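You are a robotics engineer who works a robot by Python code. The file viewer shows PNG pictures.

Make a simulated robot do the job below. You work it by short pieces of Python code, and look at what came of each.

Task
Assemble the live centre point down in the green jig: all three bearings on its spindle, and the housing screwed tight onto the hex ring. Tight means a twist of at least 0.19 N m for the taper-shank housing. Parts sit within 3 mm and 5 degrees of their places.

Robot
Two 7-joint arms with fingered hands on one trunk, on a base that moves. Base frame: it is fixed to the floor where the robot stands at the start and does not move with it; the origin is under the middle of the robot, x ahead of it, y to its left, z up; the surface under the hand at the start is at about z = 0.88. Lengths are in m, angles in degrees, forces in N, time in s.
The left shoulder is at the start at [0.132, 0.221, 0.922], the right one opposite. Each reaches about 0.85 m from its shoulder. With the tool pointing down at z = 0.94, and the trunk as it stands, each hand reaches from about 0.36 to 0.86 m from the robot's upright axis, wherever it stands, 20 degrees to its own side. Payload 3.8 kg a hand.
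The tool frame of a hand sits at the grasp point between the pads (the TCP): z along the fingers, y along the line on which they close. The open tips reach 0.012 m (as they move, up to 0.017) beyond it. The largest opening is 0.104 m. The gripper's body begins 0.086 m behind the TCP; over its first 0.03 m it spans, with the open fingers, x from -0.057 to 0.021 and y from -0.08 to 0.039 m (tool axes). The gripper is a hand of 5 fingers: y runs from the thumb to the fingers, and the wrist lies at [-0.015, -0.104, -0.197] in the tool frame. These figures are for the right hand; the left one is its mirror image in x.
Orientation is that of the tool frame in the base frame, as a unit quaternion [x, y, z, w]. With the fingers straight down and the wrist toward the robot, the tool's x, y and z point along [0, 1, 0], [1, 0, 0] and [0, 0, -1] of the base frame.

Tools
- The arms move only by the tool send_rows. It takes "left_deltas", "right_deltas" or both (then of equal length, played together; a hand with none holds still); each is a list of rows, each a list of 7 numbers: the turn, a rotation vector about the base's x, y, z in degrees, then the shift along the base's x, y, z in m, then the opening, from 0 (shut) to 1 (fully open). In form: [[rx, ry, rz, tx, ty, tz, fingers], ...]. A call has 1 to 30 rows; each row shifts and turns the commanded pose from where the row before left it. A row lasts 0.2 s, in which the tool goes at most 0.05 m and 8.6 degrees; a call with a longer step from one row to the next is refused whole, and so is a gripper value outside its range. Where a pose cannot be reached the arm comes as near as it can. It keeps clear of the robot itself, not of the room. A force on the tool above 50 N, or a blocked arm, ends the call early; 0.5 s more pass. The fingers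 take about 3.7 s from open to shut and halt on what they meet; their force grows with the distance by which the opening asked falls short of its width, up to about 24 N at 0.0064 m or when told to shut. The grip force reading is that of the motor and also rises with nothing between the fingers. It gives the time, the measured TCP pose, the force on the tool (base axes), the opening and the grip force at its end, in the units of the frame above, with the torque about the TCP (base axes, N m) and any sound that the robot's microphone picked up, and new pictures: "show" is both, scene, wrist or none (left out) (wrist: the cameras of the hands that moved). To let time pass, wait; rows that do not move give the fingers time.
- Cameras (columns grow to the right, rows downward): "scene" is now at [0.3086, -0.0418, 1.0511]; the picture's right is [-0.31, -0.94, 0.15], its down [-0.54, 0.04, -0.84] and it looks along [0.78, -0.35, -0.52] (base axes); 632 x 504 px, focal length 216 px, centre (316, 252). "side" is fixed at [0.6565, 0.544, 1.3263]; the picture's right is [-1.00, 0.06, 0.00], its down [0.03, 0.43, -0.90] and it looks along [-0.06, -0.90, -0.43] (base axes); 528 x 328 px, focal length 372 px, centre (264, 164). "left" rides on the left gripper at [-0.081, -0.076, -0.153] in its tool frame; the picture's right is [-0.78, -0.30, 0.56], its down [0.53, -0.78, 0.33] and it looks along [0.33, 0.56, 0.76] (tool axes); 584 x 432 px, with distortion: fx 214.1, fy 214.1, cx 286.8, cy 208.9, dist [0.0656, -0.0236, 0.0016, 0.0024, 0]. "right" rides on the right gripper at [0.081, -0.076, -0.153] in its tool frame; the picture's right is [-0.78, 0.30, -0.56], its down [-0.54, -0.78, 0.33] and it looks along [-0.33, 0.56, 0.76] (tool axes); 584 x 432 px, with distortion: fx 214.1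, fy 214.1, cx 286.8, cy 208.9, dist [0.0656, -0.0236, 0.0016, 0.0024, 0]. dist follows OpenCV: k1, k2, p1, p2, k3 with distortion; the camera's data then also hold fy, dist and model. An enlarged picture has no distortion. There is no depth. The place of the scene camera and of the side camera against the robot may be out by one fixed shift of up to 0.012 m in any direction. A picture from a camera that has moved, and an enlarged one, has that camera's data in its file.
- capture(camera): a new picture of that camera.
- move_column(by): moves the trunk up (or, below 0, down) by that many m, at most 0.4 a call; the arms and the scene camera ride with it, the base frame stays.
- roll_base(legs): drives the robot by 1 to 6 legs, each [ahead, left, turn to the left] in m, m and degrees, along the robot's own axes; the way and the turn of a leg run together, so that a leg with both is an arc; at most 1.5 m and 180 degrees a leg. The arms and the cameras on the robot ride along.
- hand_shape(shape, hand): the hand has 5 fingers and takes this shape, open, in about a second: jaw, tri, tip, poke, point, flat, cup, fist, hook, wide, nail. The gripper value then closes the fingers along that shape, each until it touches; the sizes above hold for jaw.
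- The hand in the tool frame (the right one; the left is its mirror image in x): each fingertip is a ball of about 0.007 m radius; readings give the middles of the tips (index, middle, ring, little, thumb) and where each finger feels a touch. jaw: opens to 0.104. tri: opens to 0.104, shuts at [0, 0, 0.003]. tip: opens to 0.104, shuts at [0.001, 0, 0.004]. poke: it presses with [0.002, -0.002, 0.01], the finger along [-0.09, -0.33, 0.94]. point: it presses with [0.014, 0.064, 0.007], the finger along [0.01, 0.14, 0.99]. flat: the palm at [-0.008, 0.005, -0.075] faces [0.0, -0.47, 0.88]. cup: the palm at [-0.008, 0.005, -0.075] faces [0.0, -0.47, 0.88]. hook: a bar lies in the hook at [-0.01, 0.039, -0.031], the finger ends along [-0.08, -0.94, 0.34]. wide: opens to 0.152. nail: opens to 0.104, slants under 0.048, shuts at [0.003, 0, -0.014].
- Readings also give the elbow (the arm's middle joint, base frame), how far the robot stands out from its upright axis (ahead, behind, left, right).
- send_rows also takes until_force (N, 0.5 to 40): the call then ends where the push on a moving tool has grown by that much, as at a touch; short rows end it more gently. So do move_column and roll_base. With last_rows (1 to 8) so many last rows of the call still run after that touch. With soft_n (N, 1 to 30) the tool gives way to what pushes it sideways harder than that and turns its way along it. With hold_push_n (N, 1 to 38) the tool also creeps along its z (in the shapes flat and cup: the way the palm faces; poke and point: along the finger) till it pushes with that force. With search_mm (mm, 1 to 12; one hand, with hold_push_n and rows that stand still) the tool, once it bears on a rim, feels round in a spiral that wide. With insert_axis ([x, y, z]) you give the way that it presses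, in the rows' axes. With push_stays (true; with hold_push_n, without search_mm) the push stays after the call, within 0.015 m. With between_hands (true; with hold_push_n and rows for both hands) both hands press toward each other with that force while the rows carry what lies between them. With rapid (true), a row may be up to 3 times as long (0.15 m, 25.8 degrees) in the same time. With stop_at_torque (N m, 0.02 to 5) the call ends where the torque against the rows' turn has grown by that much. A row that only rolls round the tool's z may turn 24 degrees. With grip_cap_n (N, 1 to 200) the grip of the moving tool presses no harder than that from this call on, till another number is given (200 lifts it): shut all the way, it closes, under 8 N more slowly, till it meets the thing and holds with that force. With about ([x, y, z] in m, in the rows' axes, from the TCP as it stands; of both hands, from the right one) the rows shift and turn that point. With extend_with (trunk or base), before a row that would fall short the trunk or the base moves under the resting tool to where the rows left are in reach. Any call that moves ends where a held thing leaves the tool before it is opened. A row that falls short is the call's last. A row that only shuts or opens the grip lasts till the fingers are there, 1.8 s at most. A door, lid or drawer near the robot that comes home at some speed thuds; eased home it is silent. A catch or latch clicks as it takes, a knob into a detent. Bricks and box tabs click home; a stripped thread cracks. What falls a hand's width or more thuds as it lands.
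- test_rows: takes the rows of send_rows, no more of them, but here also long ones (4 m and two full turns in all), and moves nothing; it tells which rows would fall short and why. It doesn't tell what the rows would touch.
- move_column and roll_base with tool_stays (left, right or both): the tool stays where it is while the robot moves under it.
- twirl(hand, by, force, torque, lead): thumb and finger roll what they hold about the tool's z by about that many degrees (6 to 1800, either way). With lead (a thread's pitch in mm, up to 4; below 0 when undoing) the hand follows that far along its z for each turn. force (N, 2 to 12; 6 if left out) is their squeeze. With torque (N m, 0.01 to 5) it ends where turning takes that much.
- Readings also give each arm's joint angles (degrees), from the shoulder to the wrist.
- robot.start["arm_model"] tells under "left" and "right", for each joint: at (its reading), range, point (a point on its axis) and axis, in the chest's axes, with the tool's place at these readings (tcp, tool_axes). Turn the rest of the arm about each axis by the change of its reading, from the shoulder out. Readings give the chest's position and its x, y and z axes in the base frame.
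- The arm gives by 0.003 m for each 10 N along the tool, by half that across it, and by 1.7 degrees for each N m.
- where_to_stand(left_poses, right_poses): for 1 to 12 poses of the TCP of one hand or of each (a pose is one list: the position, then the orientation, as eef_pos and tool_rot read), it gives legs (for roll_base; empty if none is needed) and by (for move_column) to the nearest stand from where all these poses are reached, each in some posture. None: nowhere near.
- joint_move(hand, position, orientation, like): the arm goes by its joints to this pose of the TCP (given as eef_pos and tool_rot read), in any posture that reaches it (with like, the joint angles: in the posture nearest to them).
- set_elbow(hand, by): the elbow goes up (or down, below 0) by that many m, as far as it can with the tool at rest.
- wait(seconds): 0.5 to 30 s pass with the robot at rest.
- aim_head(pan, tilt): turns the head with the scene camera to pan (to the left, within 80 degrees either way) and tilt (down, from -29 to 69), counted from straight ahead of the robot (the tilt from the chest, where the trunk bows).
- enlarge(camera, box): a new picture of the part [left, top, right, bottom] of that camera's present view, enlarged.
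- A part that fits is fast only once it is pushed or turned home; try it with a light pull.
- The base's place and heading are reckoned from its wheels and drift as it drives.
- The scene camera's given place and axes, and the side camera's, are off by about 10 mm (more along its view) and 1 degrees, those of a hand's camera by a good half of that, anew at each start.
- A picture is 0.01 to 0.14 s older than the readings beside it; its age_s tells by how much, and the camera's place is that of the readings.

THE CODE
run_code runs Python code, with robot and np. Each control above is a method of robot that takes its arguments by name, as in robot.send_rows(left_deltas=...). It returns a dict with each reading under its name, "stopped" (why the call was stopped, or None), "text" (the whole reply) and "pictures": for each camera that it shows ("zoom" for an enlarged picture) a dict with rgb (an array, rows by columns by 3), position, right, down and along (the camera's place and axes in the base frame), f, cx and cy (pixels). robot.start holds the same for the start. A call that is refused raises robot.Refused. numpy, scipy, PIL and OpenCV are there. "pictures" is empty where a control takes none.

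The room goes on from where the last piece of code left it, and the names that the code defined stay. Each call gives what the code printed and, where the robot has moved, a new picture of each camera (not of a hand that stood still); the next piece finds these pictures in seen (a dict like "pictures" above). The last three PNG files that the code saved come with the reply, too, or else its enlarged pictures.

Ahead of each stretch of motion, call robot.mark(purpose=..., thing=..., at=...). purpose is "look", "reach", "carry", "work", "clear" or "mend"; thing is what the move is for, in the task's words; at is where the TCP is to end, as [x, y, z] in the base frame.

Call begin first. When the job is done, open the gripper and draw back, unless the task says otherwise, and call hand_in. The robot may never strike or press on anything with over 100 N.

Request:
begin()

```text
The code runs in /workdir/runs/start0.
t: 0.0
left_eef_pos: [0.4681, -0.0461, 1.1929]
left_tool_rot: [0.707, 0.707, 0.0, 0.0]
left_force: [0.6, 0.5, -0.2]
left_wrist_torque: [0.02, 0.04, 0.0]
left_opening: 0.1035
left_gripper_force: 0.1
left_shape: jaw
left_fingertips: [[-0.0057, 0.0583, 0.0028], [0.0115, 0.0594, 0.0039], [0.0278, 0.0598, 0.0008], [0.0425, 0.0572, -0.0189], [-0.0002, -0.0587, 0.0017]]
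left_joint angles: [169.6, 1.4, -71.1, 54.3, 93.1, -115.2, 56.5]
left_elbow: [0.2983, 0.201, 1.1627]
right_eef_pos: [0.3857, -0.473, 1.1701]
right_tool_rot: [0.708, 0.707, 0.0, 0.0]
right_force: [0.7, -0.8, -0.7]
right_wrist_torque: [-0.01, 0.0, -0.01]
right_opening: 0.1036
right_gripper_force: 0.1
right_shape: jaw
right_fingertips: [[0.0055, 0.0578, 0.0031], [-0.0107, 0.0594, 0.0042], [-0.0283, 0.0586, 0.0], [-0.0431, 0.0566, -0.0195], [0.0003, -0.0591, 0.0018]]
right_joint angles: [38.8, 119.6, 41.8, 70.1, 111.9, -111.4, 0.8]
right_elbow: [0.1148, -0.4649, 1.0817]
trunk travel left (down, up): [-0.039, 0.417]
robot x, y, heading: [-0.0003, 0.0002, -0.2]
stands out: [0.544, 0.32, 0.295, 0.536]
chest position: [0.0968, 0.0008, 0.9387]
chest axes: [[0.8998, 0.0001, -0.4364], [0.0, 1.0, 0.0001], [0.4364, -0.0001, 0.8998]]
head pan, tilt: [-20.4, 7.1]
at 0 s; pictures: scene, right, left, side
```

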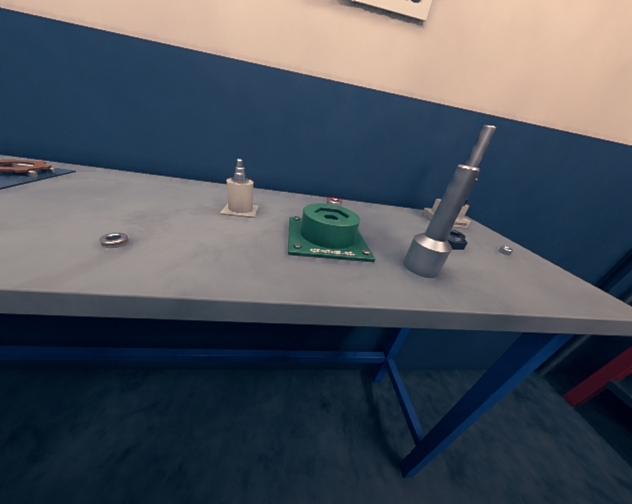

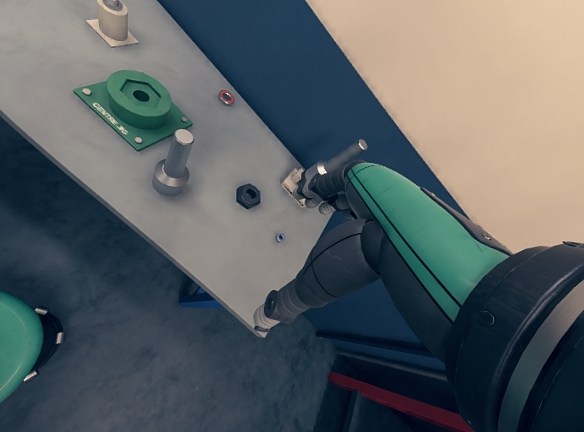

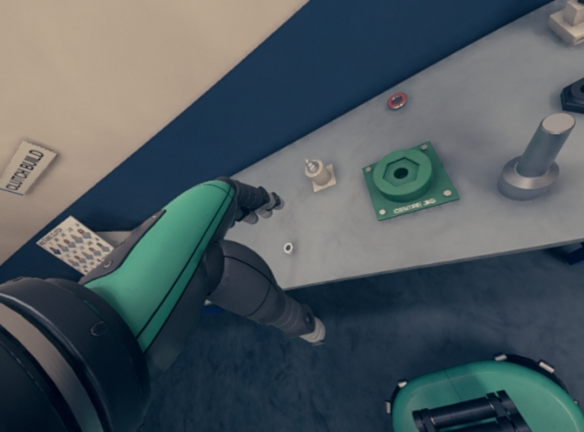

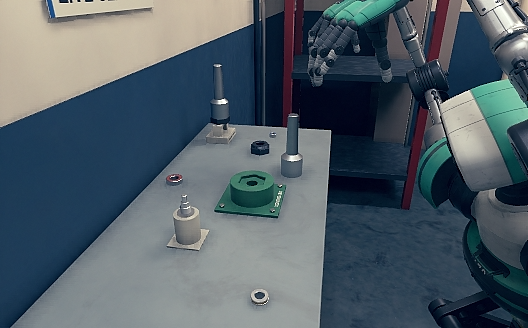

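```python
import os
from PIL import Image
print(robot.start.keys())
print(robot.start['pictures'].keys())
for k,v in robot.start['pictures'].items():
    print(k,{a:(b if a!='rgb' else b.shape) for a,b in v.items()})
print(robot.start['arm_model'])
r=robot.enlarge(camera='scene',box=[200,110,530,300])
z=r['pictures']['zoom'];print({a:(b if a!='rgb' else b.shape) for a,b in z.items()})
r=robot.enlarge(camera='side',box=[150,50,330,260])
r=robot.enlarge(camera='side',box=[185,55,260,150])
```

```text
dict_keys(['stopped', 'text', 't', 'left_eef_pos', 'left_tool_rot', 'left_force', 'left_wrist_torque', 'left_opening', 'left_gripper_force', 'left_shape', 'left_fingertips', 'left_joint angles', 'left_elbow', 'right_eef_pos', 'right_tool_rot', 'right_force', 'right_wrist_torque', 'right_opening', 'right_gripper_force', 'right_shape', 'right_fingertips', 'right_joint angles', 'right_elbow', 'trunk travel left (down, up)', 'robot x, y, heading', 'stands out', 'chest position', 'chest axes', 'head pan, tilt', 'pictures', 'arm_model'])
dict_keys(['scene', 'right', 'left', 'side'])
scene {'position': array([ 0.3086, -0.0418,  1.0511]), 'right': array([-0.3143, -0.937 ,  0.1523]), 'down': array([-0.5375,  0.0434, -0.8422]), 'along': array([ 0.7825, -0.3466, -0.5173]), 'f': 216.4, 'cx': 316.0, 'cy': 252.0, 'age_s': 0.023, 'rgb': (504, 632, 3)}
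right {'position': array([ 0.3097, -0.3934,  1.3238]), 'right': array([ 0.2965, -0.7763,  0.5563]), 'down': array([-0.7774, -0.5346, -0.3316]), 'along': array([ 0.5548, -0.3341, -0.7619]), 'f': 214.1, 'cx': 286.8, 'cy': 208.9, 'fy': 214.1, 'dist': array([ 0.0656, -0.0236,  0.0016,  0.0024,  0.    ]), 'model': 'radial', 'age_s': 0.045, 'rgb': (432, 584, 3)}
left {'position': array([ 0.3902, -0.127 ,  1.3451]), 'right': array([-0.2961, -0.7761, -0.5568]), 'down': array([-0.7765,  0.535 , -0.3329]), 'along': array([ 0.5563,  0.3339, -0.761 ]), 'f': 214.1, 'cx': 286.8, 'cy': 208.9, 'fy': 214.1, 'dist': array([ 0.0656, -0.0236,  0.0016,  0.0024,  0.    ]), 'model': 'radial', 'age_s': 0.041, 'rgb': (432, 584, 3)}
side {'position': array([0.6565, 0.544 , 1.3263]), 'right': array([-0.998 ,  0.0634,  0.    ]), 'down': array([ 0.0273,  0.4308, -0.902 ]), 'along': array([-0.0571, -0.9002, -0.4317]), 'f': 372.0, 'cx': 264.0, 'cy': 164.0, 'age_s': 0.033, 'rgb': (328, 528, 3)}
{'left': {'at': [169.6, 1.38, -71.11, 54.35, 93.14, -115.17, 56.48], 'range': [[-66.0, 170.0], [-23.0, 147.0], [-147.0, 147.0], [2.0, 144.0], [-164.0, 164.0], [-115.0, 115.0], [-172.0, 172.0]], 'point': [[0.0396, 0.1522, 0.0001], [0.0396, 0.2212, 0.0001], [0.0554, 0.2233, 0.0863], [0.0829, 0.2003, 0.2897], [0.0769, 0.138, 0.3789], [0.0433, -0.0303, 0.5214], [0.0923, -0.0303, 0.4963]], 'axis': [[-0.0001, -1.0, 0.0001], [-0.9836, 0.0001, 0.1803], [-0.1802, -0.0242, -0.9833], [0.932, -0.3238, -0.1629], [0.1505, 0.7545, -0.6388], [-0.3803, -0.5523, -0.7419], [-0.8899, 0.0, 0.4561]], 'slides': [False, False, False, False, False, False, False], 'tcp': [0.2234, -0.0453, 0.3895], 'tool_axes': [[0.0, 1.0, -0.0001], [0.8998, 0.0001, 0.4362], [0.4362, -0.0001, -0.8998]]}, 'right': {'at': [38.75, 119.57, 41.77, 70.07, 111.9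, -111.37, 0.77], 'range': [[-66.0, 170.0], [-23.0, 147.0], [-147.0, 147.0], [2.0, 144.0], [-164.0, 164.0], [-115.0, 115.0], [-172.0, 172.0]], 'point': [[0.0396, -0.152, 0.0002], [0.0396, -0.221, 0.0002], [0.0125, -0.2972, 0.0339], [-0.0442, -0.4652, 0.1397], [-0.0445, -0.4914, 0.2456], [-0.0221, -0.4886, 0.4675], [0.0269, -0.4886, 0.4424]], 'axis': [[-0.0001, -1.0, 0.0001], [-0.7797, 0.0, -0.6262], [-0.3091, -0.8697, 0.3848], [-0.9255, 0.3681, 0.0887], [0.1003, 0.0126, 0.9949], [0.0065, -0.9999, 0.0121], [0.89, 0.0003, -0.456]], 'slides': [False, False, False, False, False, False, False], 'tcp': [0.1579, -0.4735, 0.3355], 'tool_axes': [[-0.0003, 1.0, -0.0001], [0.8998, 0.0003, 0.4363], [0.4363, 0.0001, -0.8998]]}}
{'position': array([ 0.3086, -0.0418,  1.0511]), 'right': array([-0.3143, -0.937 ,  0.1523]), 'down': array([-0.5375,  0.0434, -0.8422]), 'along': array([ 0.7825, -0.3466, -0.5173]), 'f': 414.5, 'cx': 222.2, 'cy': 342.0, 'age_s': 0.023, 'rgb': (504, 632, 3)}
at 0 s; pictures: 002_zoom.png, 003_zoom.png, 004_zoom.png
```

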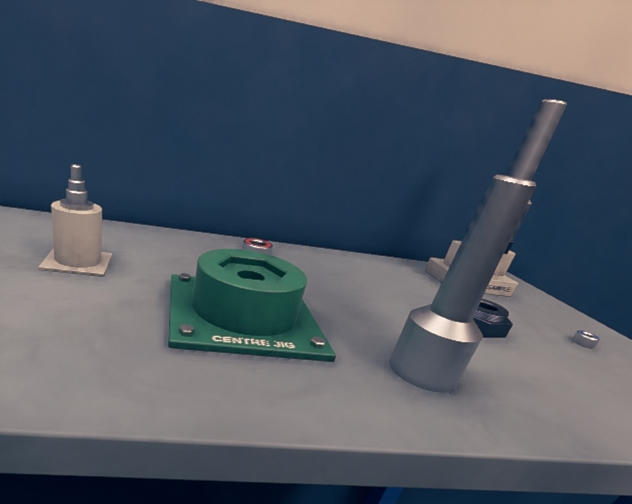

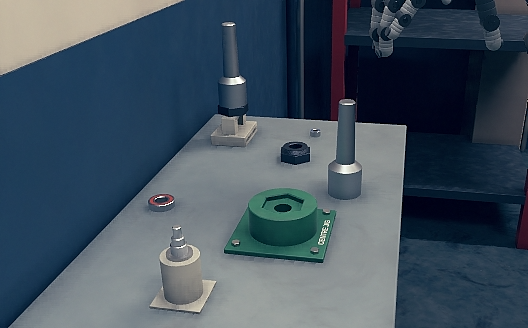

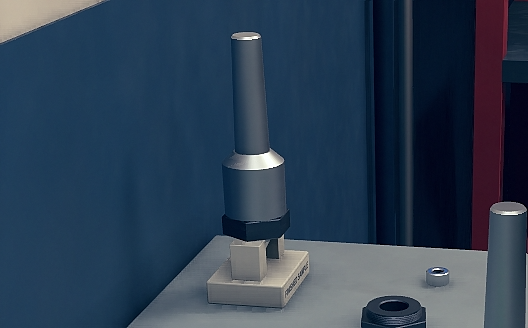

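```python
def save(p,name,scale=1):
    im=Image.fromarray(np.asarray(p['rgb']).astype(np.uint8))
    if scale!=1: im=im.resize((int(im.width*scale),int(im.height*scale)),Image.LANCZOS)
    im.save(name)
def Z(cam,box):
    return robot.enlarge(camera=cam,box=list(box))['pictures']['zoom']
def Zc(cam,u,v,w=None):
    W,H={'scene':(632,504),'side':(528,328),'left':(584,432),'right':(584,432)}[cam]
    if w is None: w=W/6
    h=w*H/W
    l=min(max(0,u-w/2),W-w);t=min(max(0,v-h/2),H-h)
    return Z(cam,[int(round(l)),int(round(t)),int(round(l+w)),int(round(t+h))])
def mosaic(ps,name,cols=2):
    ims=[Image.fromarray(np.asarray(p['rgb']).astype(np.uint8)) for p in ps]
    w=max(i.width for i in ims);h=max(i.height for i in ims)
    rows=(len(ims)+cols-1)//cols
    M=Image.new('RGB',(w*cols,h*rows))
    for k,i in enumerate(ims): M.paste(i,((k%cols)*w,(k//cols)*h))
    M.save(name)
S={}
S['spindle']=Zc('side',187,222,100)
S['jig']=Zc('side',252,194,88)
S['ring']=Zc('side',265,143,50)
S['red']=Zc('side',175,180,44)
S['b3']=Zc('side',260,297,44)
S['hous']=Zc('side',292,146,115)
mosaic(list(S.values()),'a.png',2)
C={}
C['spindle']=Zc('scene',240,187,85)
C['jig']=Zc('scene',331,228,105)
C['b3']=Zc('scene',114,240,50)
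C['ring']=Zc('scene',480,240,85)
mosaic(list(C.values()),'b.png',2)
mosaic([Zc('scene',390,30,130),Zc('side',100,30,150),Zc('left',60,210,200)],'c.png',2)
```

```text
at 0 s; pictures: a.png, b.png, c.png
```

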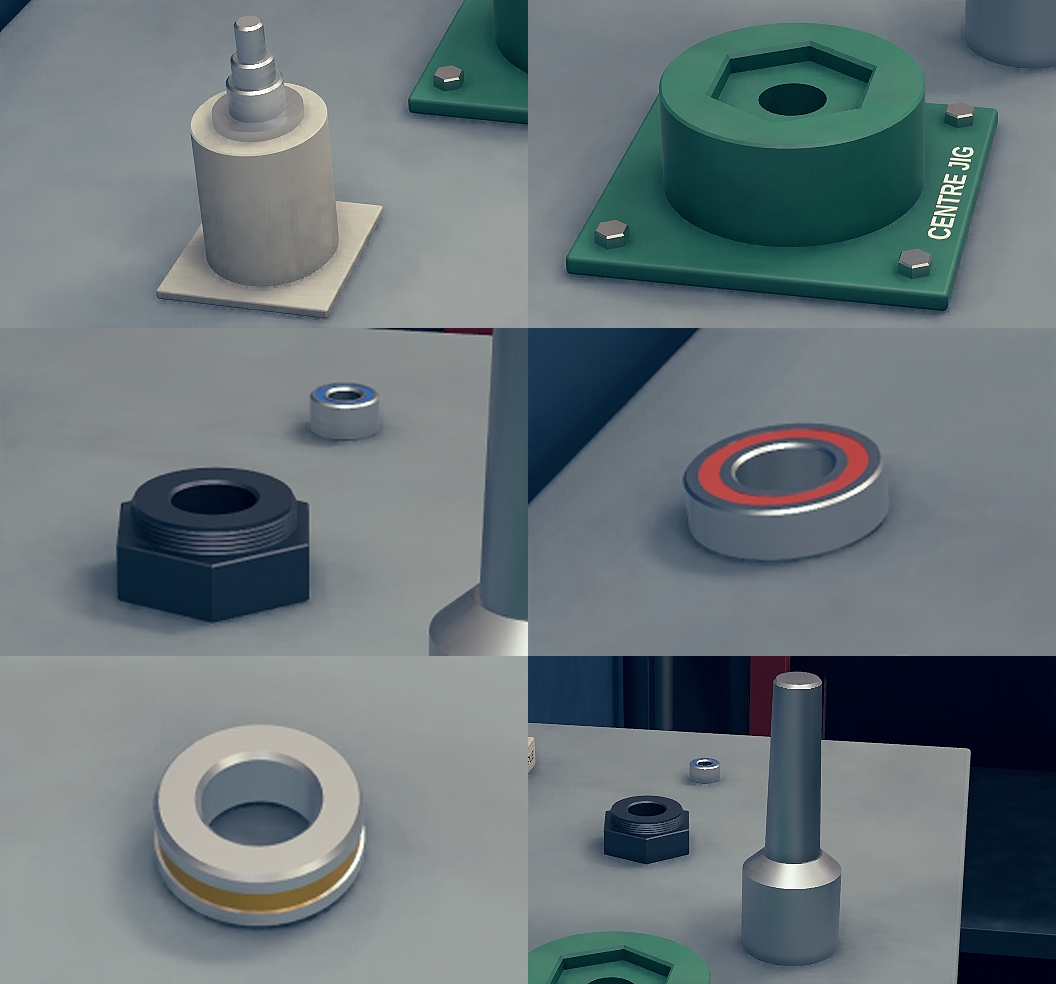

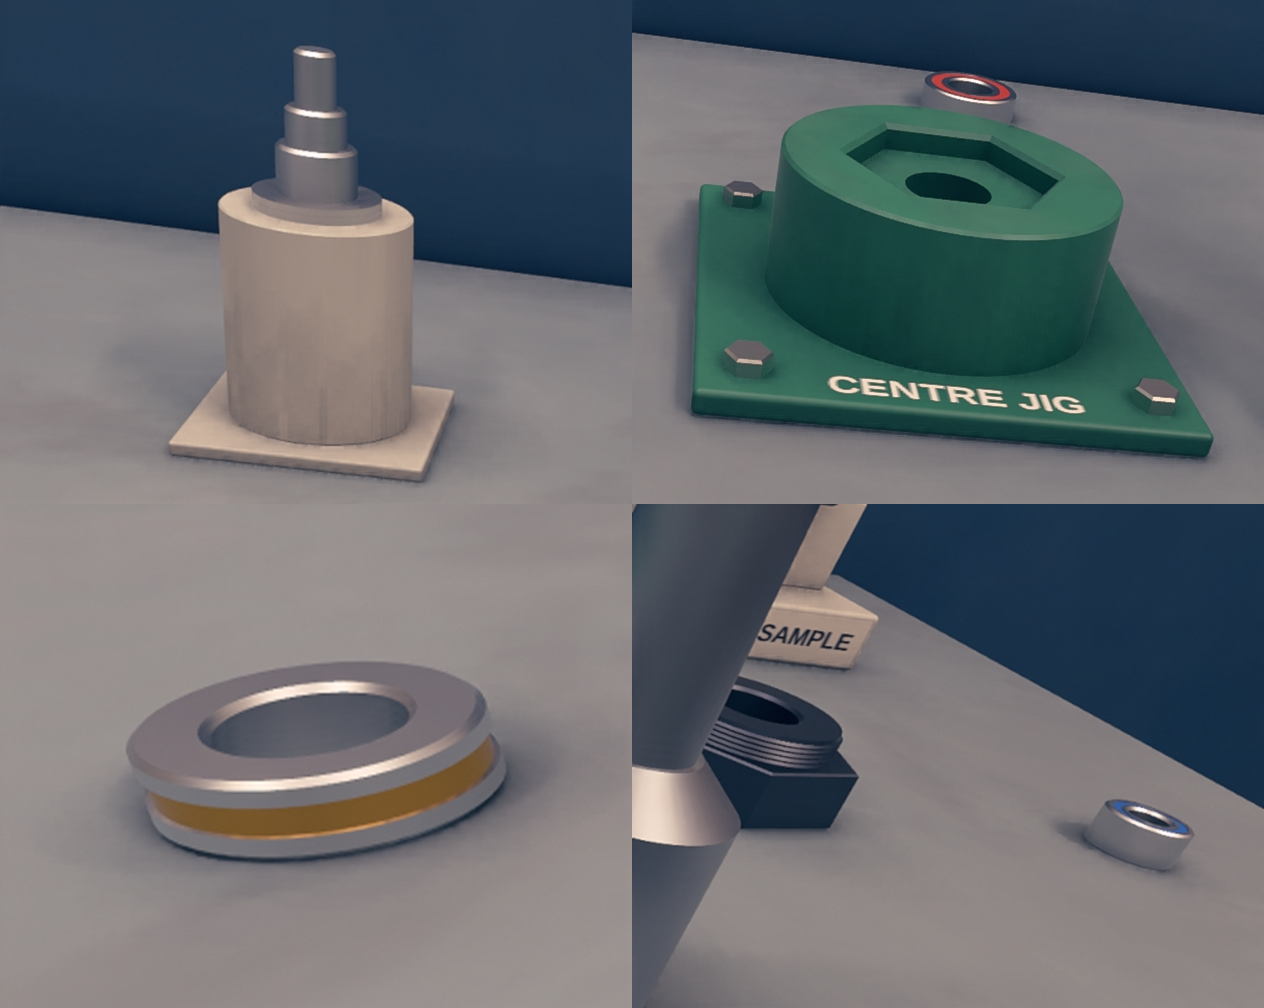

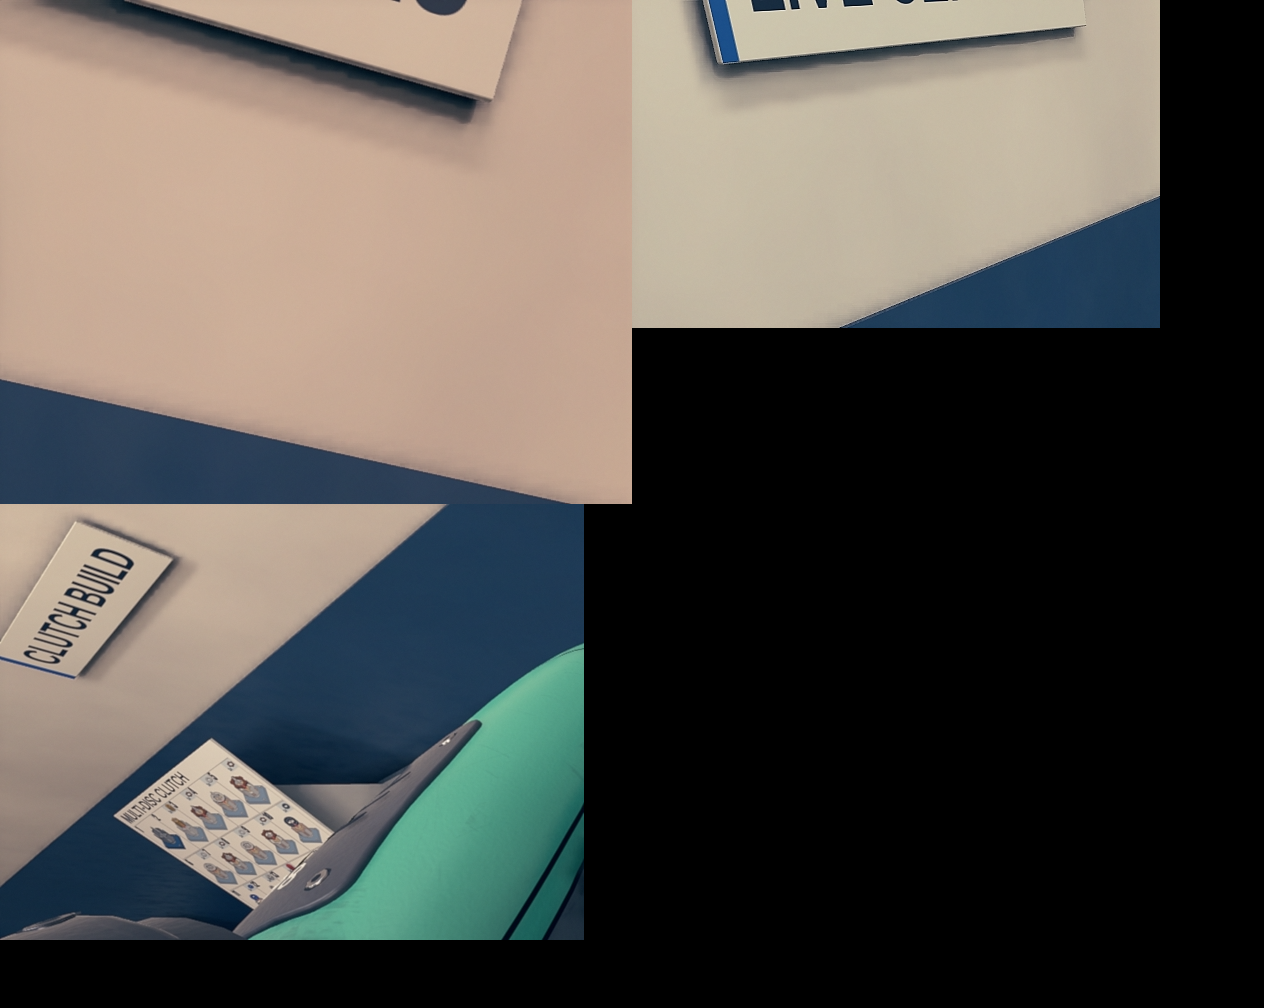

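```python
Rz={};Lz={}
Rz['jig']=Zc('right',133,108,140)
Rz['ring']=Zc('right',262,212,90)
Rz['red']=Zc('right',226,98,60)
Rz['hous']=Zc('right',174,162,110)
Rz['spindle']=Zc('right',112,30,90)
Rz['sample']=Zc('right',320,180,120)
mosaic(list(Rz.values()),'a.png',2)
Lz['jig']=Zc('left',410,180,120)
Lz['spindle']=Zc('left',319,175,60)
Lz['b3']=Zc('left',289,248,50)
Lz['red']=Zc('left',397,101,50)
Lz['hous']=Zc('left',535,157,130)
Lz['ring']=Zc('left',560,95,70)
mosaic(list(Lz.values()),'b.png',2)
for k,z in list(Rz.items())+list(Lz.items()): print(k,z['f'],z['cx'],z['cy'],z['position'],z['along'])
```

```text
jig 920.4 932.7 640.3 [ 0.3097 -0.3934  1.3238] [ 0.5548 -0.3341 -0.7619]
ring 1394.0 452.5 198.3 [ 0.3097 -0.3934  1.3238] [ 0.5548 -0.3341 -0.7619]
red 2114.9 884.2 1295.1 [ 0.3097 -0.3934  1.3238] [ 0.5548 -0.3341 -0.7619]
hous 1152.4 886.7 468.1 [ 0.3097 -0.3934  1.3238] [ 0.5548 -0.3341 -0.7619]
spindle 1412.6 1412.0 1340.4 [ 0.3097 -0.3934  1.3238] [ 0.5548 -0.3341 -0.7619]
sample 1054.4 131.8 359.3 [ 0.3097 -0.3934  1.3238] [ 0.5548 -0.3341 -0.7619]
jig 1074.1 -306.4 361.3 [ 0.3902 -0.127   1.3451] [ 0.5563  0.3339 -0.761 ]
spindle 2099.9 -21.6 549.4 [ 0.3902 -0.127   1.3451] [ 0.5563  0.3339 -0.761 ]
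b3 2504.9 266.7 -236.9 [ 0.3902 -0.127   1.3451] [ 0.5563  0.3339 -0.761 ]
red 2592.7 -1002.4 1491.4 [ 0.3902 -0.127   1.3451] [ 0.5563  0.3339 -0.761 ]
hous 1010.3 -757.2 455.0 [ 0.3902 -0.127   1.3451] [ 0.5563  0.3339 -0.761 ]
ring 1785.8 -1802.1 1136.1 [ 0.3902 -0.127   1.3451] [ 0.5563  0.3339 -0.761 ]
at 0 s; pictures: a.png, b.png
```

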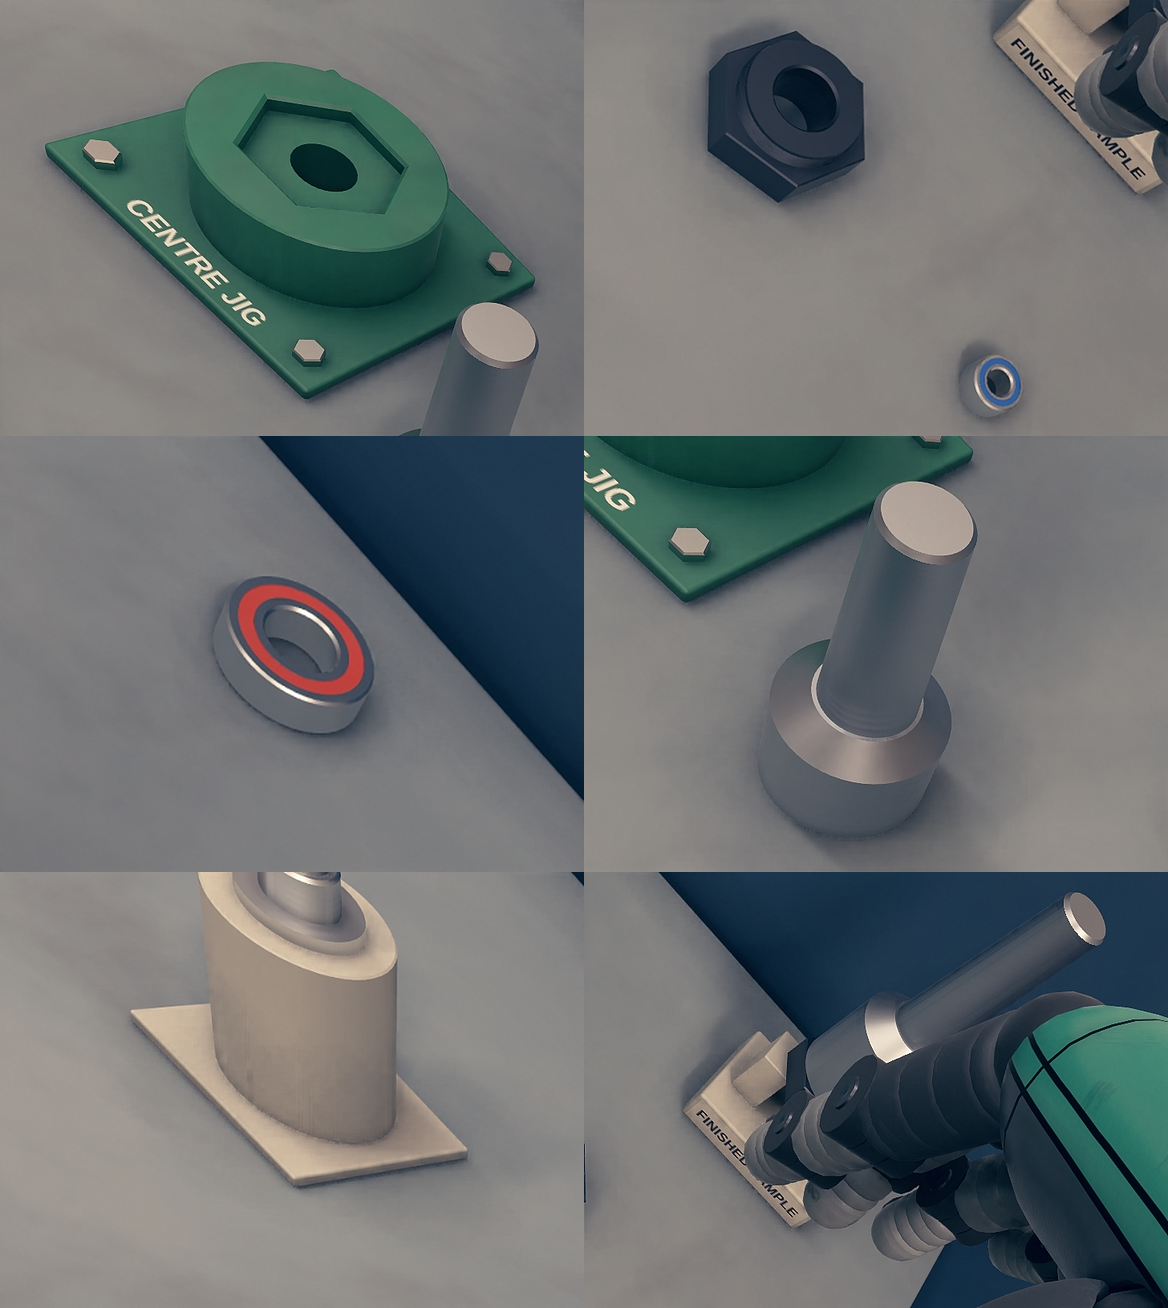

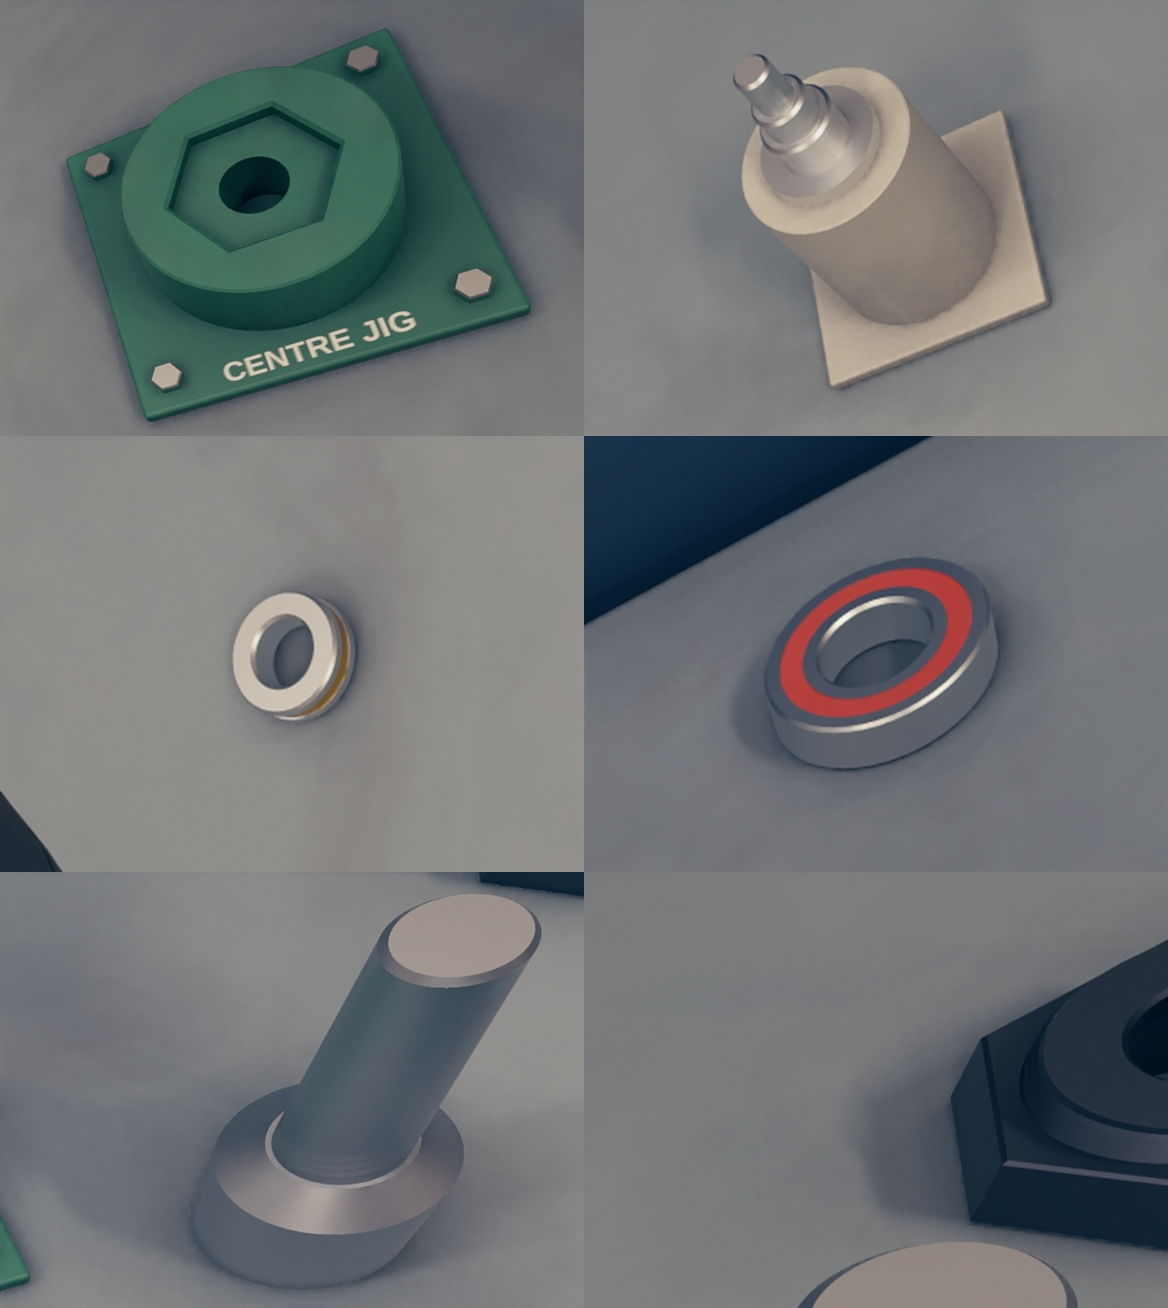

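```python
from scipy.spatial.transform import Rotation as Rot
from scipy.optimize import least_squares
import cv2
C['hous']=Zc('scene',445,215,150)
def camRT(p,corr=None):
    R=np.stack([p['right'],p['down'],p['along']],1).astype(float)
    U,_,Vt=np.linalg.svd(R);R=U@Vt
    t=np.array(p['position'],float)
    if corr is not None:
        t=t+R@corr[3:6]; R=R@Rot.from_rotvec(corr[:3]).as_matrix()
    return R,t
def proj(p,X,corr=None):
    R,t=camRT(p,corr); Y=(np.atleast_2d(X)-t)@R
    return np.stack([p['cx']+p['f']*Y[:,0]/Y[:,2],p['cy']+p['f']*Y[:,1]/Y[:,2]],1)
def ray(p,uv,corr=None):
    R,t=camRT(p,corr); d=R@np.array([(uv[0]-p['cx'])/p['f'],(uv[1]-p['cy'])/p['f'],1]);return t,d/np.linalg.norm(d)
def onz(p,uv,z,corr=None):
    t,d=ray(p,uv,corr);return t+d*(z-t[2])/d[2]
obs=[]
def O(n,c,p,u,v): obs.append((n,c,p,np.array([u,v],float)))
O('A','scene',C['jig'],117,352);O('A','side',S['jig'],387,259);O('A','right',Rz['jig'],101,152);O('A','left',Lz['jig'],166,375)
O('B','scene',C['jig'],524,388);O('B','side',S['jig'],431,110);O('B','right',Rz['jig'],309,351);O('B','left',Lz['jig'],474,283)
O('C','scene',C['jig'],110,188);O('C','side',S['jig'],83,230);O('C','left',Lz['jig'],97,164)
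O('D','right',Rz['jig'],499,262);O('D','left',Lz['jig'],362,57)
O('hous','right',Rz['hous'],343,82);O('hous','left',Lz['hous'],461,63);O('hous','side',S['hous'],270,23)
O('red','right',Rz['red'],301,204);O('red','left',Lz['red'],293,207);O('red','side',S['red'],257,138);O('red','scene',C['jig'],338,86)
O('thr','left',Lz['b3'],284,216);O('thr','side',S['b3'],259,143);O('thr','scene',C['b3'],308,216)
O('blue','right',Rz['ring'],416,382);O('blue','side',S['ring'],344,66);O('blue','scene',C['ring'],517,313)
O('ring','right',Rz['ring'],221,98);O('ring','side',S['ring'],214,169)
O('spin','left',Lz['spindle'],166,70);O('spin','side',S['spindle'],248,21);O('spin','scene',C['spindle'],314,50)
hx={'left':(Lz['jig'],[(272,100),(345,141),(325,221),(229,252),(164,209),(185,136)]),
'right':(Rz['jig'],[(265,95),(355,107),(409,168),(387,214),(294,207),(233,141)]),
'side':(S['jig'],[(284,41),(347,65),(332,110),(243,124),(180,96),(201,52)]),
'scene':(C['jig'],[(255,123),(363,135),(432,177),(400,209),(282,198),(209,153)])}
for c,(p,l) in hx.items():
    P=np.array([onz(p,uv,0.92) for uv in l]);m=P.mean(0)
    a=np.degrees(np.arctan2(P[:,1]-m[1],P[:,0]-m[0]));print(c,m.round(4),a.round(0))
    for uv,aa in zip(l,a): O('h%d'%(int(round((aa-30)/60))%6),c,p,*uv)
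cams=['scene','side','left','right']
def bundle(obs,verbose=True):
    names=sorted({o[0] for o in obs})
    X0=[]
    for n in names:
        A=np.zeros((3,3));b=np.zeros(3)
        for o in obs:
            if o[0]==n:
                t,d=ray(o[2],o[3]);M=np.eye(3)-np.outer(d,d);A+=M;b+=M@t
        X0.append(np.linalg.solve(A,b))
    def res(x):
        cr={c:x[6*i:6*i+6] for i,c in enumerate(cams)};X=dict(zip(names,x[24:].reshape(-1,3)))
        r=[(proj(p,X[n],cr[c])[0]-uv)/1.2 for n,c,p,uv in obs]
        for c in cams:
            k=1 if c in('scene','side') else 0.55
            r.append(cr[c][:3]/np.radians(0.7*k));r.append(cr[c][3:]/(np.array([.008,.008,.012])*k))
        return np.concatenate(r)
    s=least_squares(res,np.concatenate([np.zeros(24),np.ravel(X0)]),x_scale=0.01)
    cr={c:s.x[6*i:6*i+6] for i,c in enumerate(cams)};X=dict(zip(names,s.x[24:].reshape(-1,3)))
    if verbose:
        print('rms',np.sqrt(np.mean(s.fun**2)),np.abs(s.fun).max())
        for c in cams: print(c,np.degrees(cr[c][:3]).round(2),cr[c][3:].round(4))
        for n in names: print(n,X[n].round(4))
    return cr,X
CR,X=bundle(obs)
save(C['hous'],'a.png')
```

```text
left [ 0.62   -0.1961  0.92  ] [ -44. -105. -165.  135.   76.   16.]
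right [ 0.6353 -0.199   0.92  ] [  77.   15.  -46. -103. -166.  134.]
side [ 0.6358 -0.2187  0.92  ] [-105. -162.  134.   75.   18.  -46.]
scene [ 0.6241 -0.1986  0.92  ] [  18.  -44. -104. -161.  137.   79.]
rms 0.7360257945490855 2.400757976632377
scene [0.62 1.07 0.29] [-0.005  -0.0011 -0.0073]
side [ 0.18  0.59 -0.09] [0.0044 0.0047 0.0018]
left [-0.16 -0.05 -0.31] [-0.0005 -0.0069 -0.0032]
right [ 0.1  -0.25  0.02] [-0.0038  0.0027 -0.0005]
A [ 0.5829 -0.131   0.8904]
B [ 0.5549 -0.2393  0.891 ]
C [ 0.6917 -0.1586  0.8897]
D [ 0.6635 -0.267   0.8897]
blue [ 0.5388 -0.5907  0.8905]
h0 [ 0.6555 -0.1905  0.9273]
h1 [ 0.6318 -0.1672  0.9267]
h2 [ 0.5991 -0.1762  0.9275]
h3 [ 0.5903 -0.2085  0.9281]
h4 [ 0.6148 -0.232   0.9275]
h5 [ 0.6466 -0.2233  0.9279]
hous [ 0.5149 -0.3248  1.0386]
red [ 0.8143 -0.2983  0.8881]
ring [ 0.5877 -0.473   0.9043]
spin [ 0.754  -0.0571  0.9757]
thr [0.625  0.108  0.8865]
at 0 s; pictures: a.png
```

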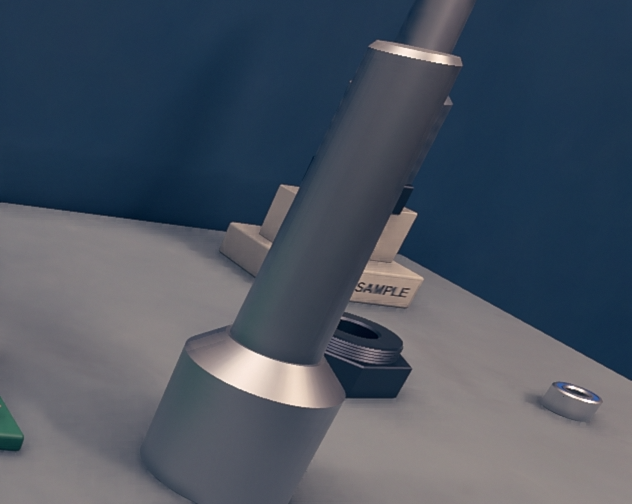

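```python
def rz(p,uv,xy,corr):
    t,d=ray(p,uv,corr); s=((np.array(xy[:2])-t[:2])@d[:2])/(d[:2]@d[:2]); q=t+s*d
    e=q[:2]-xy[:2]; sg=np.sign(d[0]*e[1]-d[1]*e[0])
    return round(sg*np.linalg.norm(e)*1000,2),round(q[2]*1000,1)
def show(n,c,p,l):
    print(n,c,[tuple(map(float,rz(p,uv,X[n],CR[c]))) for uv in l])
show('spin','scene',C['spindle'],[(293,53),(336,55),(285,107),(347,113),(275,148),(358,154),(251,190),(381,200),(251,206),(382,215),(218,203),(414,218),(230,410),(412,420)])
show('spin','side',S['spindle'],[(234,24),(264,24),(231,61),(275,58),(227,88),(284,82),(212,110),(303,104),(191,122),(329,114)])
show('red','side',S['red'],[(155,155),(357,122),(207,147),(309,131),(160,200),(361,172)])
show('thr','side',S['b3'],[(157,148),(363,143),(202,148),(321,146),(153,185),(367,182)])
show('blue','side',S['ring'],[(309,68),(380,68),(327,67),(361,67),(309,98),(380,98)])
show('ring','side',S['ring'],[(133,170),(295,170),(170,170),(259,170),(130,196),(298,196)])
show('hous','side',S['hous'],[(246,27),(295,27),(238,197),(293,200),(214,213),(313,217),(212,286),(311,290)])
show('hous','scene',C['hous'],[(368,47),(462,66),(232,328),(323,358),(184,345),(345,398),(141,455)])
def ell(p,c,n,l,z=None):
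    P=np.array([onz(p,uv,X[n][2] if z is None else z,CR[c]) for uv in l]);print(n,c,(np.linalg.norm(P[:,:2]-X[n][:2],axis=1)*1000).round(1),np.degrees(np.arctan2(P[:,1]-X[n][1],P[:,0]-X[n][0])).round(1))
# ring hex corners
for uvs in [[(212,292),(118,272),(309,272)]]:
    for z in (0.878,0.88,0.882): ell(S['ring'],'side','ring',uvs,z)
for z in (0.894,0.896,0.898): ell(S['ring'],'side','ring',[(212,238),(118,215),(309,215),(120,175),(308,175)],z)
for z in (0.894,0.896,0.898): ell(Rz['ring'],'right','ring',[(213,31),(279,82),(280,160),(212,187),(141,133),(143,55)],z)
H=np.array([X['h%d'%i] for i in range(6)]);X['jig']=H.mean(0);print(X['jig'],np.linalg.norm(H-X['jig'],axis=1),np.degrees(np.arctan2(H[:,1]-X['jig'][1],H[:,0]-X['jig'][0])))
show('jig','side',S['jig'],[(230,99),(299,99),(131,88),(399,80),(137,185),(396,172)])
show('jig','scene',C['jig'],[(273,183),(360,194),(149,145),(490,200)])
```

```text
spin scene [(5.23, 974.3), (-4.89, 974.9), (7.46, 961.2), (-7.38, 961.3), (10.13, 951.0), (-9.98, 951.4), (16.24, 940.0), (-15.67, 940.3), (16.39, 936.0), (-15.92, 936.4), (24.26, 936.2), (-24.04, 936.6), (23.83, 880.5), (-24.1, 879.9)]
spin side [(4.88, 975.6), (-5.27, 974.3), (7.19, 961.0), (-7.92, 960.1), (9.53, 950.3), (-10.26, 950.0), (15.46, 942.2), (-16.18, 940.1), (23.07, 938.6), (-25.0, 934.9)]
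red side [(21.4, 887.1), (-21.16, 889.5), (10.54, 887.4), (-10.95, 888.5), (21.5, 876.2), (-20.96, 877.4)]
thr side [(13.61, 886.1), (-13.88, 886.9), (7.61, 885.8), (-8.28, 886.1), (14.2, 879.5), (-14.49, 880.0)]
blue side [(11.12, 889.7), (-11.51, 890.1), (5.38, 890.1), (-5.45, 890.3), (10.99, 879.5), (-11.71, 879.9)]
ring side [(23.41, 904.2), (-23.31, 904.3), (12.75, 904.0), (-12.93, 904.1), (24.34, 896.1), (-24.27, 896.2)]
hous side [(13.42, 1035.9), (-12.96, 1036.8), (14.57, 935.5), (-16.51, 935.0), (27.89, 925.2), (-28.26, 925.2), (27.86, 878.7), (-29.44, 879.0)]
hous scene [(13.59, 1036.3), (-12.29, 1036.6), (15.24, 937.0), (-15.9, 937.9), (28.04, 925.1), (-27.93, 927.4), (26.3, 874.9)]
ring side [28.1 31.  30.7] [ 85.2  23.4 149.6]
ring side [32.5 33.2 32.9] [ 85.4  30.4 142.4]
ring side [37.  35.9 35.5] [ 85.5  36.6 136.2]
ring side [26.4 29.3 28.9 34.4 34.5] [  85.1   15.9  157.2  -40.  -146.8]
ring side [31.  31.1 30.7 31.7 31.7] [  85.3   24.2  148.7  -33.  -153.7]
ring side [35.7 33.4 33.  29.5 29.5] [  85.4   31.5  141.3  -24.8 -161.8]
ring right [32.4 33.4 32.3 30.7 29.8 30.3] [  22.7  -33.9  -92.8 -152.7  144.9   83.5]
ring right [31.2 32.  31.9 31.5 31.  30.5] [  24.2  -34.7  -95.2 -154.4  145.7   86. ]
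ring right [30.  30.5 31.5 32.4 32.2 30.6] [  25.9  -35.5  -97.6 -156.   146.5   88.6]
[ 0.6230386  -0.19961028  0.92750323] [0.03375405 0.03363067 0.0334833  0.03392559 0.0333712  0.03345352] [  15.62365101   74.8815031   135.64766423 -164.80781443 -104.20528315
  -45.15105363]
jig side [(13.16, 919.9), (-12.94, 919.5), (50.23, 926.7), (-50.61, 928.9), (49.34, 884.5), (-50.18, 889.0)]
jig scene [(13.23, 919.0), (-12.29, 921.0), (50.47, 925.4), (-48.7, 929.2)]
at 0 s; pictures: none, as the robot has not moved
```

```python
R0=np.array([[0,1,0],[1,0,0],[0,0,-1]],float).T
def Ryaw(y): return Rot.from_euler('z',y,degrees=True)*Rot.from_matrix(R0)
def pose(p,y): return list(map(float,p))+list(map(float,Ryaw(y).as_quat()))
T={'ring':[.588,-.473,.895],'jig':[.623,-.2,.935],'jigup':[.623,-.2,1.03],'red':[.814,-.298,.891],'redup':[.80,-.29,.95],'blue':[.539,-.591,.891],'hous':[.515,-.325,1.02],'housj':[.623,-.2,1.08],'housjup':[.623,-.2,1.15]}
for n,p in T.items():
    out=[]
    for y in (-90,-65,-35,-5,25,55,90,120):
        r=robot.where_to_stand(right_poses=[pose(p,y)]);out.append((y,r.get('legs'),r.get('by')))
    print('R',n,out)
for n,p in {'spin':[.754,-.057,.955],'spinup':[.754,-.057,1.03],'thr':[.625,.108,.891],'jig':[.623,-.2,.96],'jigup':[.623,-.2,1.04]}.items():
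    out=[]
    for y in (-90,-65,-40,-25,0,25):
        r=robot.where_to_stand(left_poses=[pose(p,y)]);out.append((y,r.get('legs'),r.get('by')))
    print('L',n,out)
print(r['text'])
sp=robot.start['pictures']
print('table front',[onz(sp['side'],uv,.879,CR['side']).round(3) for uv in [(331,130),(321,320)]])
print('table back',[onz(sp['side'],uv,.879,CR['side']).round(3) for uv in [(209,123),(8,327)]], onz(Rz['red'],(260,0),.879,CR['right']),onz(Rz['red'],(583,358),.879,CR['right']))
print('sample',onz(sp['side'],(221,137),.885,CR['side']))
mosaic([Z('side',[290,0,470,110]),Z('side',[350,0,528,200])],'a.png',1)
```

```text
R ring [(-90, [], 0.0), (-65, [], 0.0), (-35, [], 0.0), (-5, [], 0.0), (25, [[0.0, -0.075, 0.0]], 0.0), (55, [[0.075, -0.075, 0.0]], 0.0), (90, [[0.075, -0.15, 0.0]], 0.0), (120, [[0.15, -0.075, 0.0]], 0.0)]
R jig [(-90, [[0.075, 0.0, 0.0]], 0.0), (-65, [], 0.0), (-35, [], 0.0), (-5, [], 0.0), (25, [], 0.0), (55, [], 0.0), (90, [[0.075, 0.0, 0.0]], 0.0), (120, [[0.15, 0.0, 0.0]], 0.0)]
R jigup [(-90, [[0.075, 0.0, 0.0]], 0.1), (-65, [[0.0, 0.0, 15.0]], 0.0), (-35, [], 0.1), (-5, [], 0.0), (25, [], 0.1), (55, [[0.075, 0.0, 0.0]], 0.0), (90, [[0.15, 0.0, 0.0]], 0.0), (120, [[0.15, 0.0, 0.0]], 0.1)]
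R red [(-90, [[0.225, 0.0, 0.0]], 0.0), (-65, [[0.15, 0.0, 0.0]], 0.0), (-35, [[0.15, 0.0, 0.0]], 0.0), (-5, [[0.15, 0.0, 0.0]], 0.0), (25, [[0.15, 0.0, 0.0]], 0.0), (55, [[0.225, 0.0, 0.0]], 0.0), (90, [[0.3, 0.0, 0.0]], 0.1), (120, [[0.3, -0.075, 0.0]], 0.1)]
R redup [(-90, [[0.225, 0.0, 0.0]], 0.0), (-65, [[0.225, 0.0, 0.0]], 0.0), (-35, [[0.15, 0.0, 0.0]], 0.0), (-5, [[0.15, 0.0, 0.0]], 0.0), (25, [[0.15, -0.075, 0.0]], 0.0), (55, [[0.225, 0.0, 0.0]], 0.0), (90, [[0.3, 0.0, 0.0]], 0.1), (120, [[0.3, -0.075, 0.0]], 0.1)]
R blue [(-90, [], 0.0), (-65, [], 0.0), (-35, [], 0.0), (-5, [[0.075, 0.0, 0.0]], 0.0), (25, [[0.075, -0.075, 0.0]], 0.0), (55, [[0.075, -0.15, 0.0]], 0.0), (90, [[0.15, -0.15, 0.0]], 0.0), (120, [[0.15, -0.15, 0.0]], 0.0)]
R hous [(-90, [], 0.0), (-65, [], 0.0), (-35, [], 0.0), (-5, [], 0.0), (25, [], 0.0), (55, [], 0.0), (90, [[0.075, 0.0, 0.0]], 0.0), (120, [[0.075, -0.075, 0.0]], 0.0)]
R housj [(-90, [[0.15, 0.0, 0.0]], 0.1), (-65, [[0.075, 0.0, 0.0]], 0.1), (-35, [[0.075, 0.0, 0.0]], 0.0), (-5, [], 0.1), (25, [[0.075, 0.0, 0.0]], 0.0), (55, [[0.075, 0.0, 0.0]], 0.1), (90, [[0.15, 0.0, 0.0]], 0.1), (120, [[0.225, 0.0, 0.0]], 0.0)]
R housjup [(-90, [[0.15, 0.0, 0.0]], 0.2), (-65, [[0.075, 0.0, 0.0]], 0.2), (-35, [[0.075, 0.0, 0.0]], 0.1), (-5, [[0.075, 0.0, 0.0]], 0.1), (25, [[0.075, 0.0, 0.0]], 0.1), (55, [[0.075, 0.0, 0.0]], 0.2), (90, [[0.15, 0.0, 0.0]], 0.2), (120, [[0.225, 0.0, 0.0]], 0.1)]
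L spin [(-90, [[0.225, -0.075, 0.0]], 0.0), (-65, [[0.15, -0.15, 0.0]], 0.0), (-40, [[0.15, -0.075, 0.0]], 0.0), (-25, [[0.15, 0.0, 0.0]], 0.0), (0, [[0.15, -0.075, 0.0]], 0.0), (25, [[0.15, -0.075, 0.0]], 0.0)]
L spinup [(-90, [[0.225, -0.15, 0.0]], 0.1), (-65, [[0.225, -0.075, 0.0]], 0.0), (-40, [[0.225, 0.0, 0.0]], 0.0), (-25, [[0.15, -0.15, 0.0]], 0.0), (0, [[0.15, -0.15, 0.0]], 0.0), (25, [[0.225, -0.075, 0.0]], 0.0)]
L thr [(-90, [[0.075, 0.0, 0.0]], 0.0), (-65, [], 0.0), (-40, [], 0.0), (-25, [], 0.0), (0, [], 0.0), (25, [], 0.0)]
L jig [(-90, [[0.15, -0.075, 0.0]], 0.0), (-65, [[0.15, -0.075, 0.0]], 0.0), (-40, [[0.075, -0.075, 0.0]], 0.0), (-25, [[0.075, -0.075, 0.0]], 0.0), (0, [[0.075, -0.15, 0.0]], 0.0), (25, [[0.075, -0.15, 0.0]], 0.0)]
L jigup [(-90, [[0.225, -0.075, 0.0]], 0.0), (-65, [[0.15, -0.15, 0.0]], 0.0), (-40, [[0.15, -0.075, 0.0]], 0.0), (-25, [[0.15, -0.075, 0.0]], 0.0), (0, [[0.15, -0.15, 0.0]], 0.0), (25, [[0.15, -0.15, 0.0]], 0.0)]
legs: [[0.15, -0.15, 0.0]]
by: 0.0
table front [array([ 0.332, -0.643,  0.879]), array([0.537, 0.155, 0.879])]
table back [array([ 0.755, -0.74 ,  0.879]), array([0.988, 0.138, 0.879])] [ 0.88251398 -0.25269067  0.879     ] [ 0.85114457 -0.38028557  0.879     ]
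sample [ 0.70712557 -0.58250504  0.885     ]
at 0 s; pictures: scene, side, a.png
```

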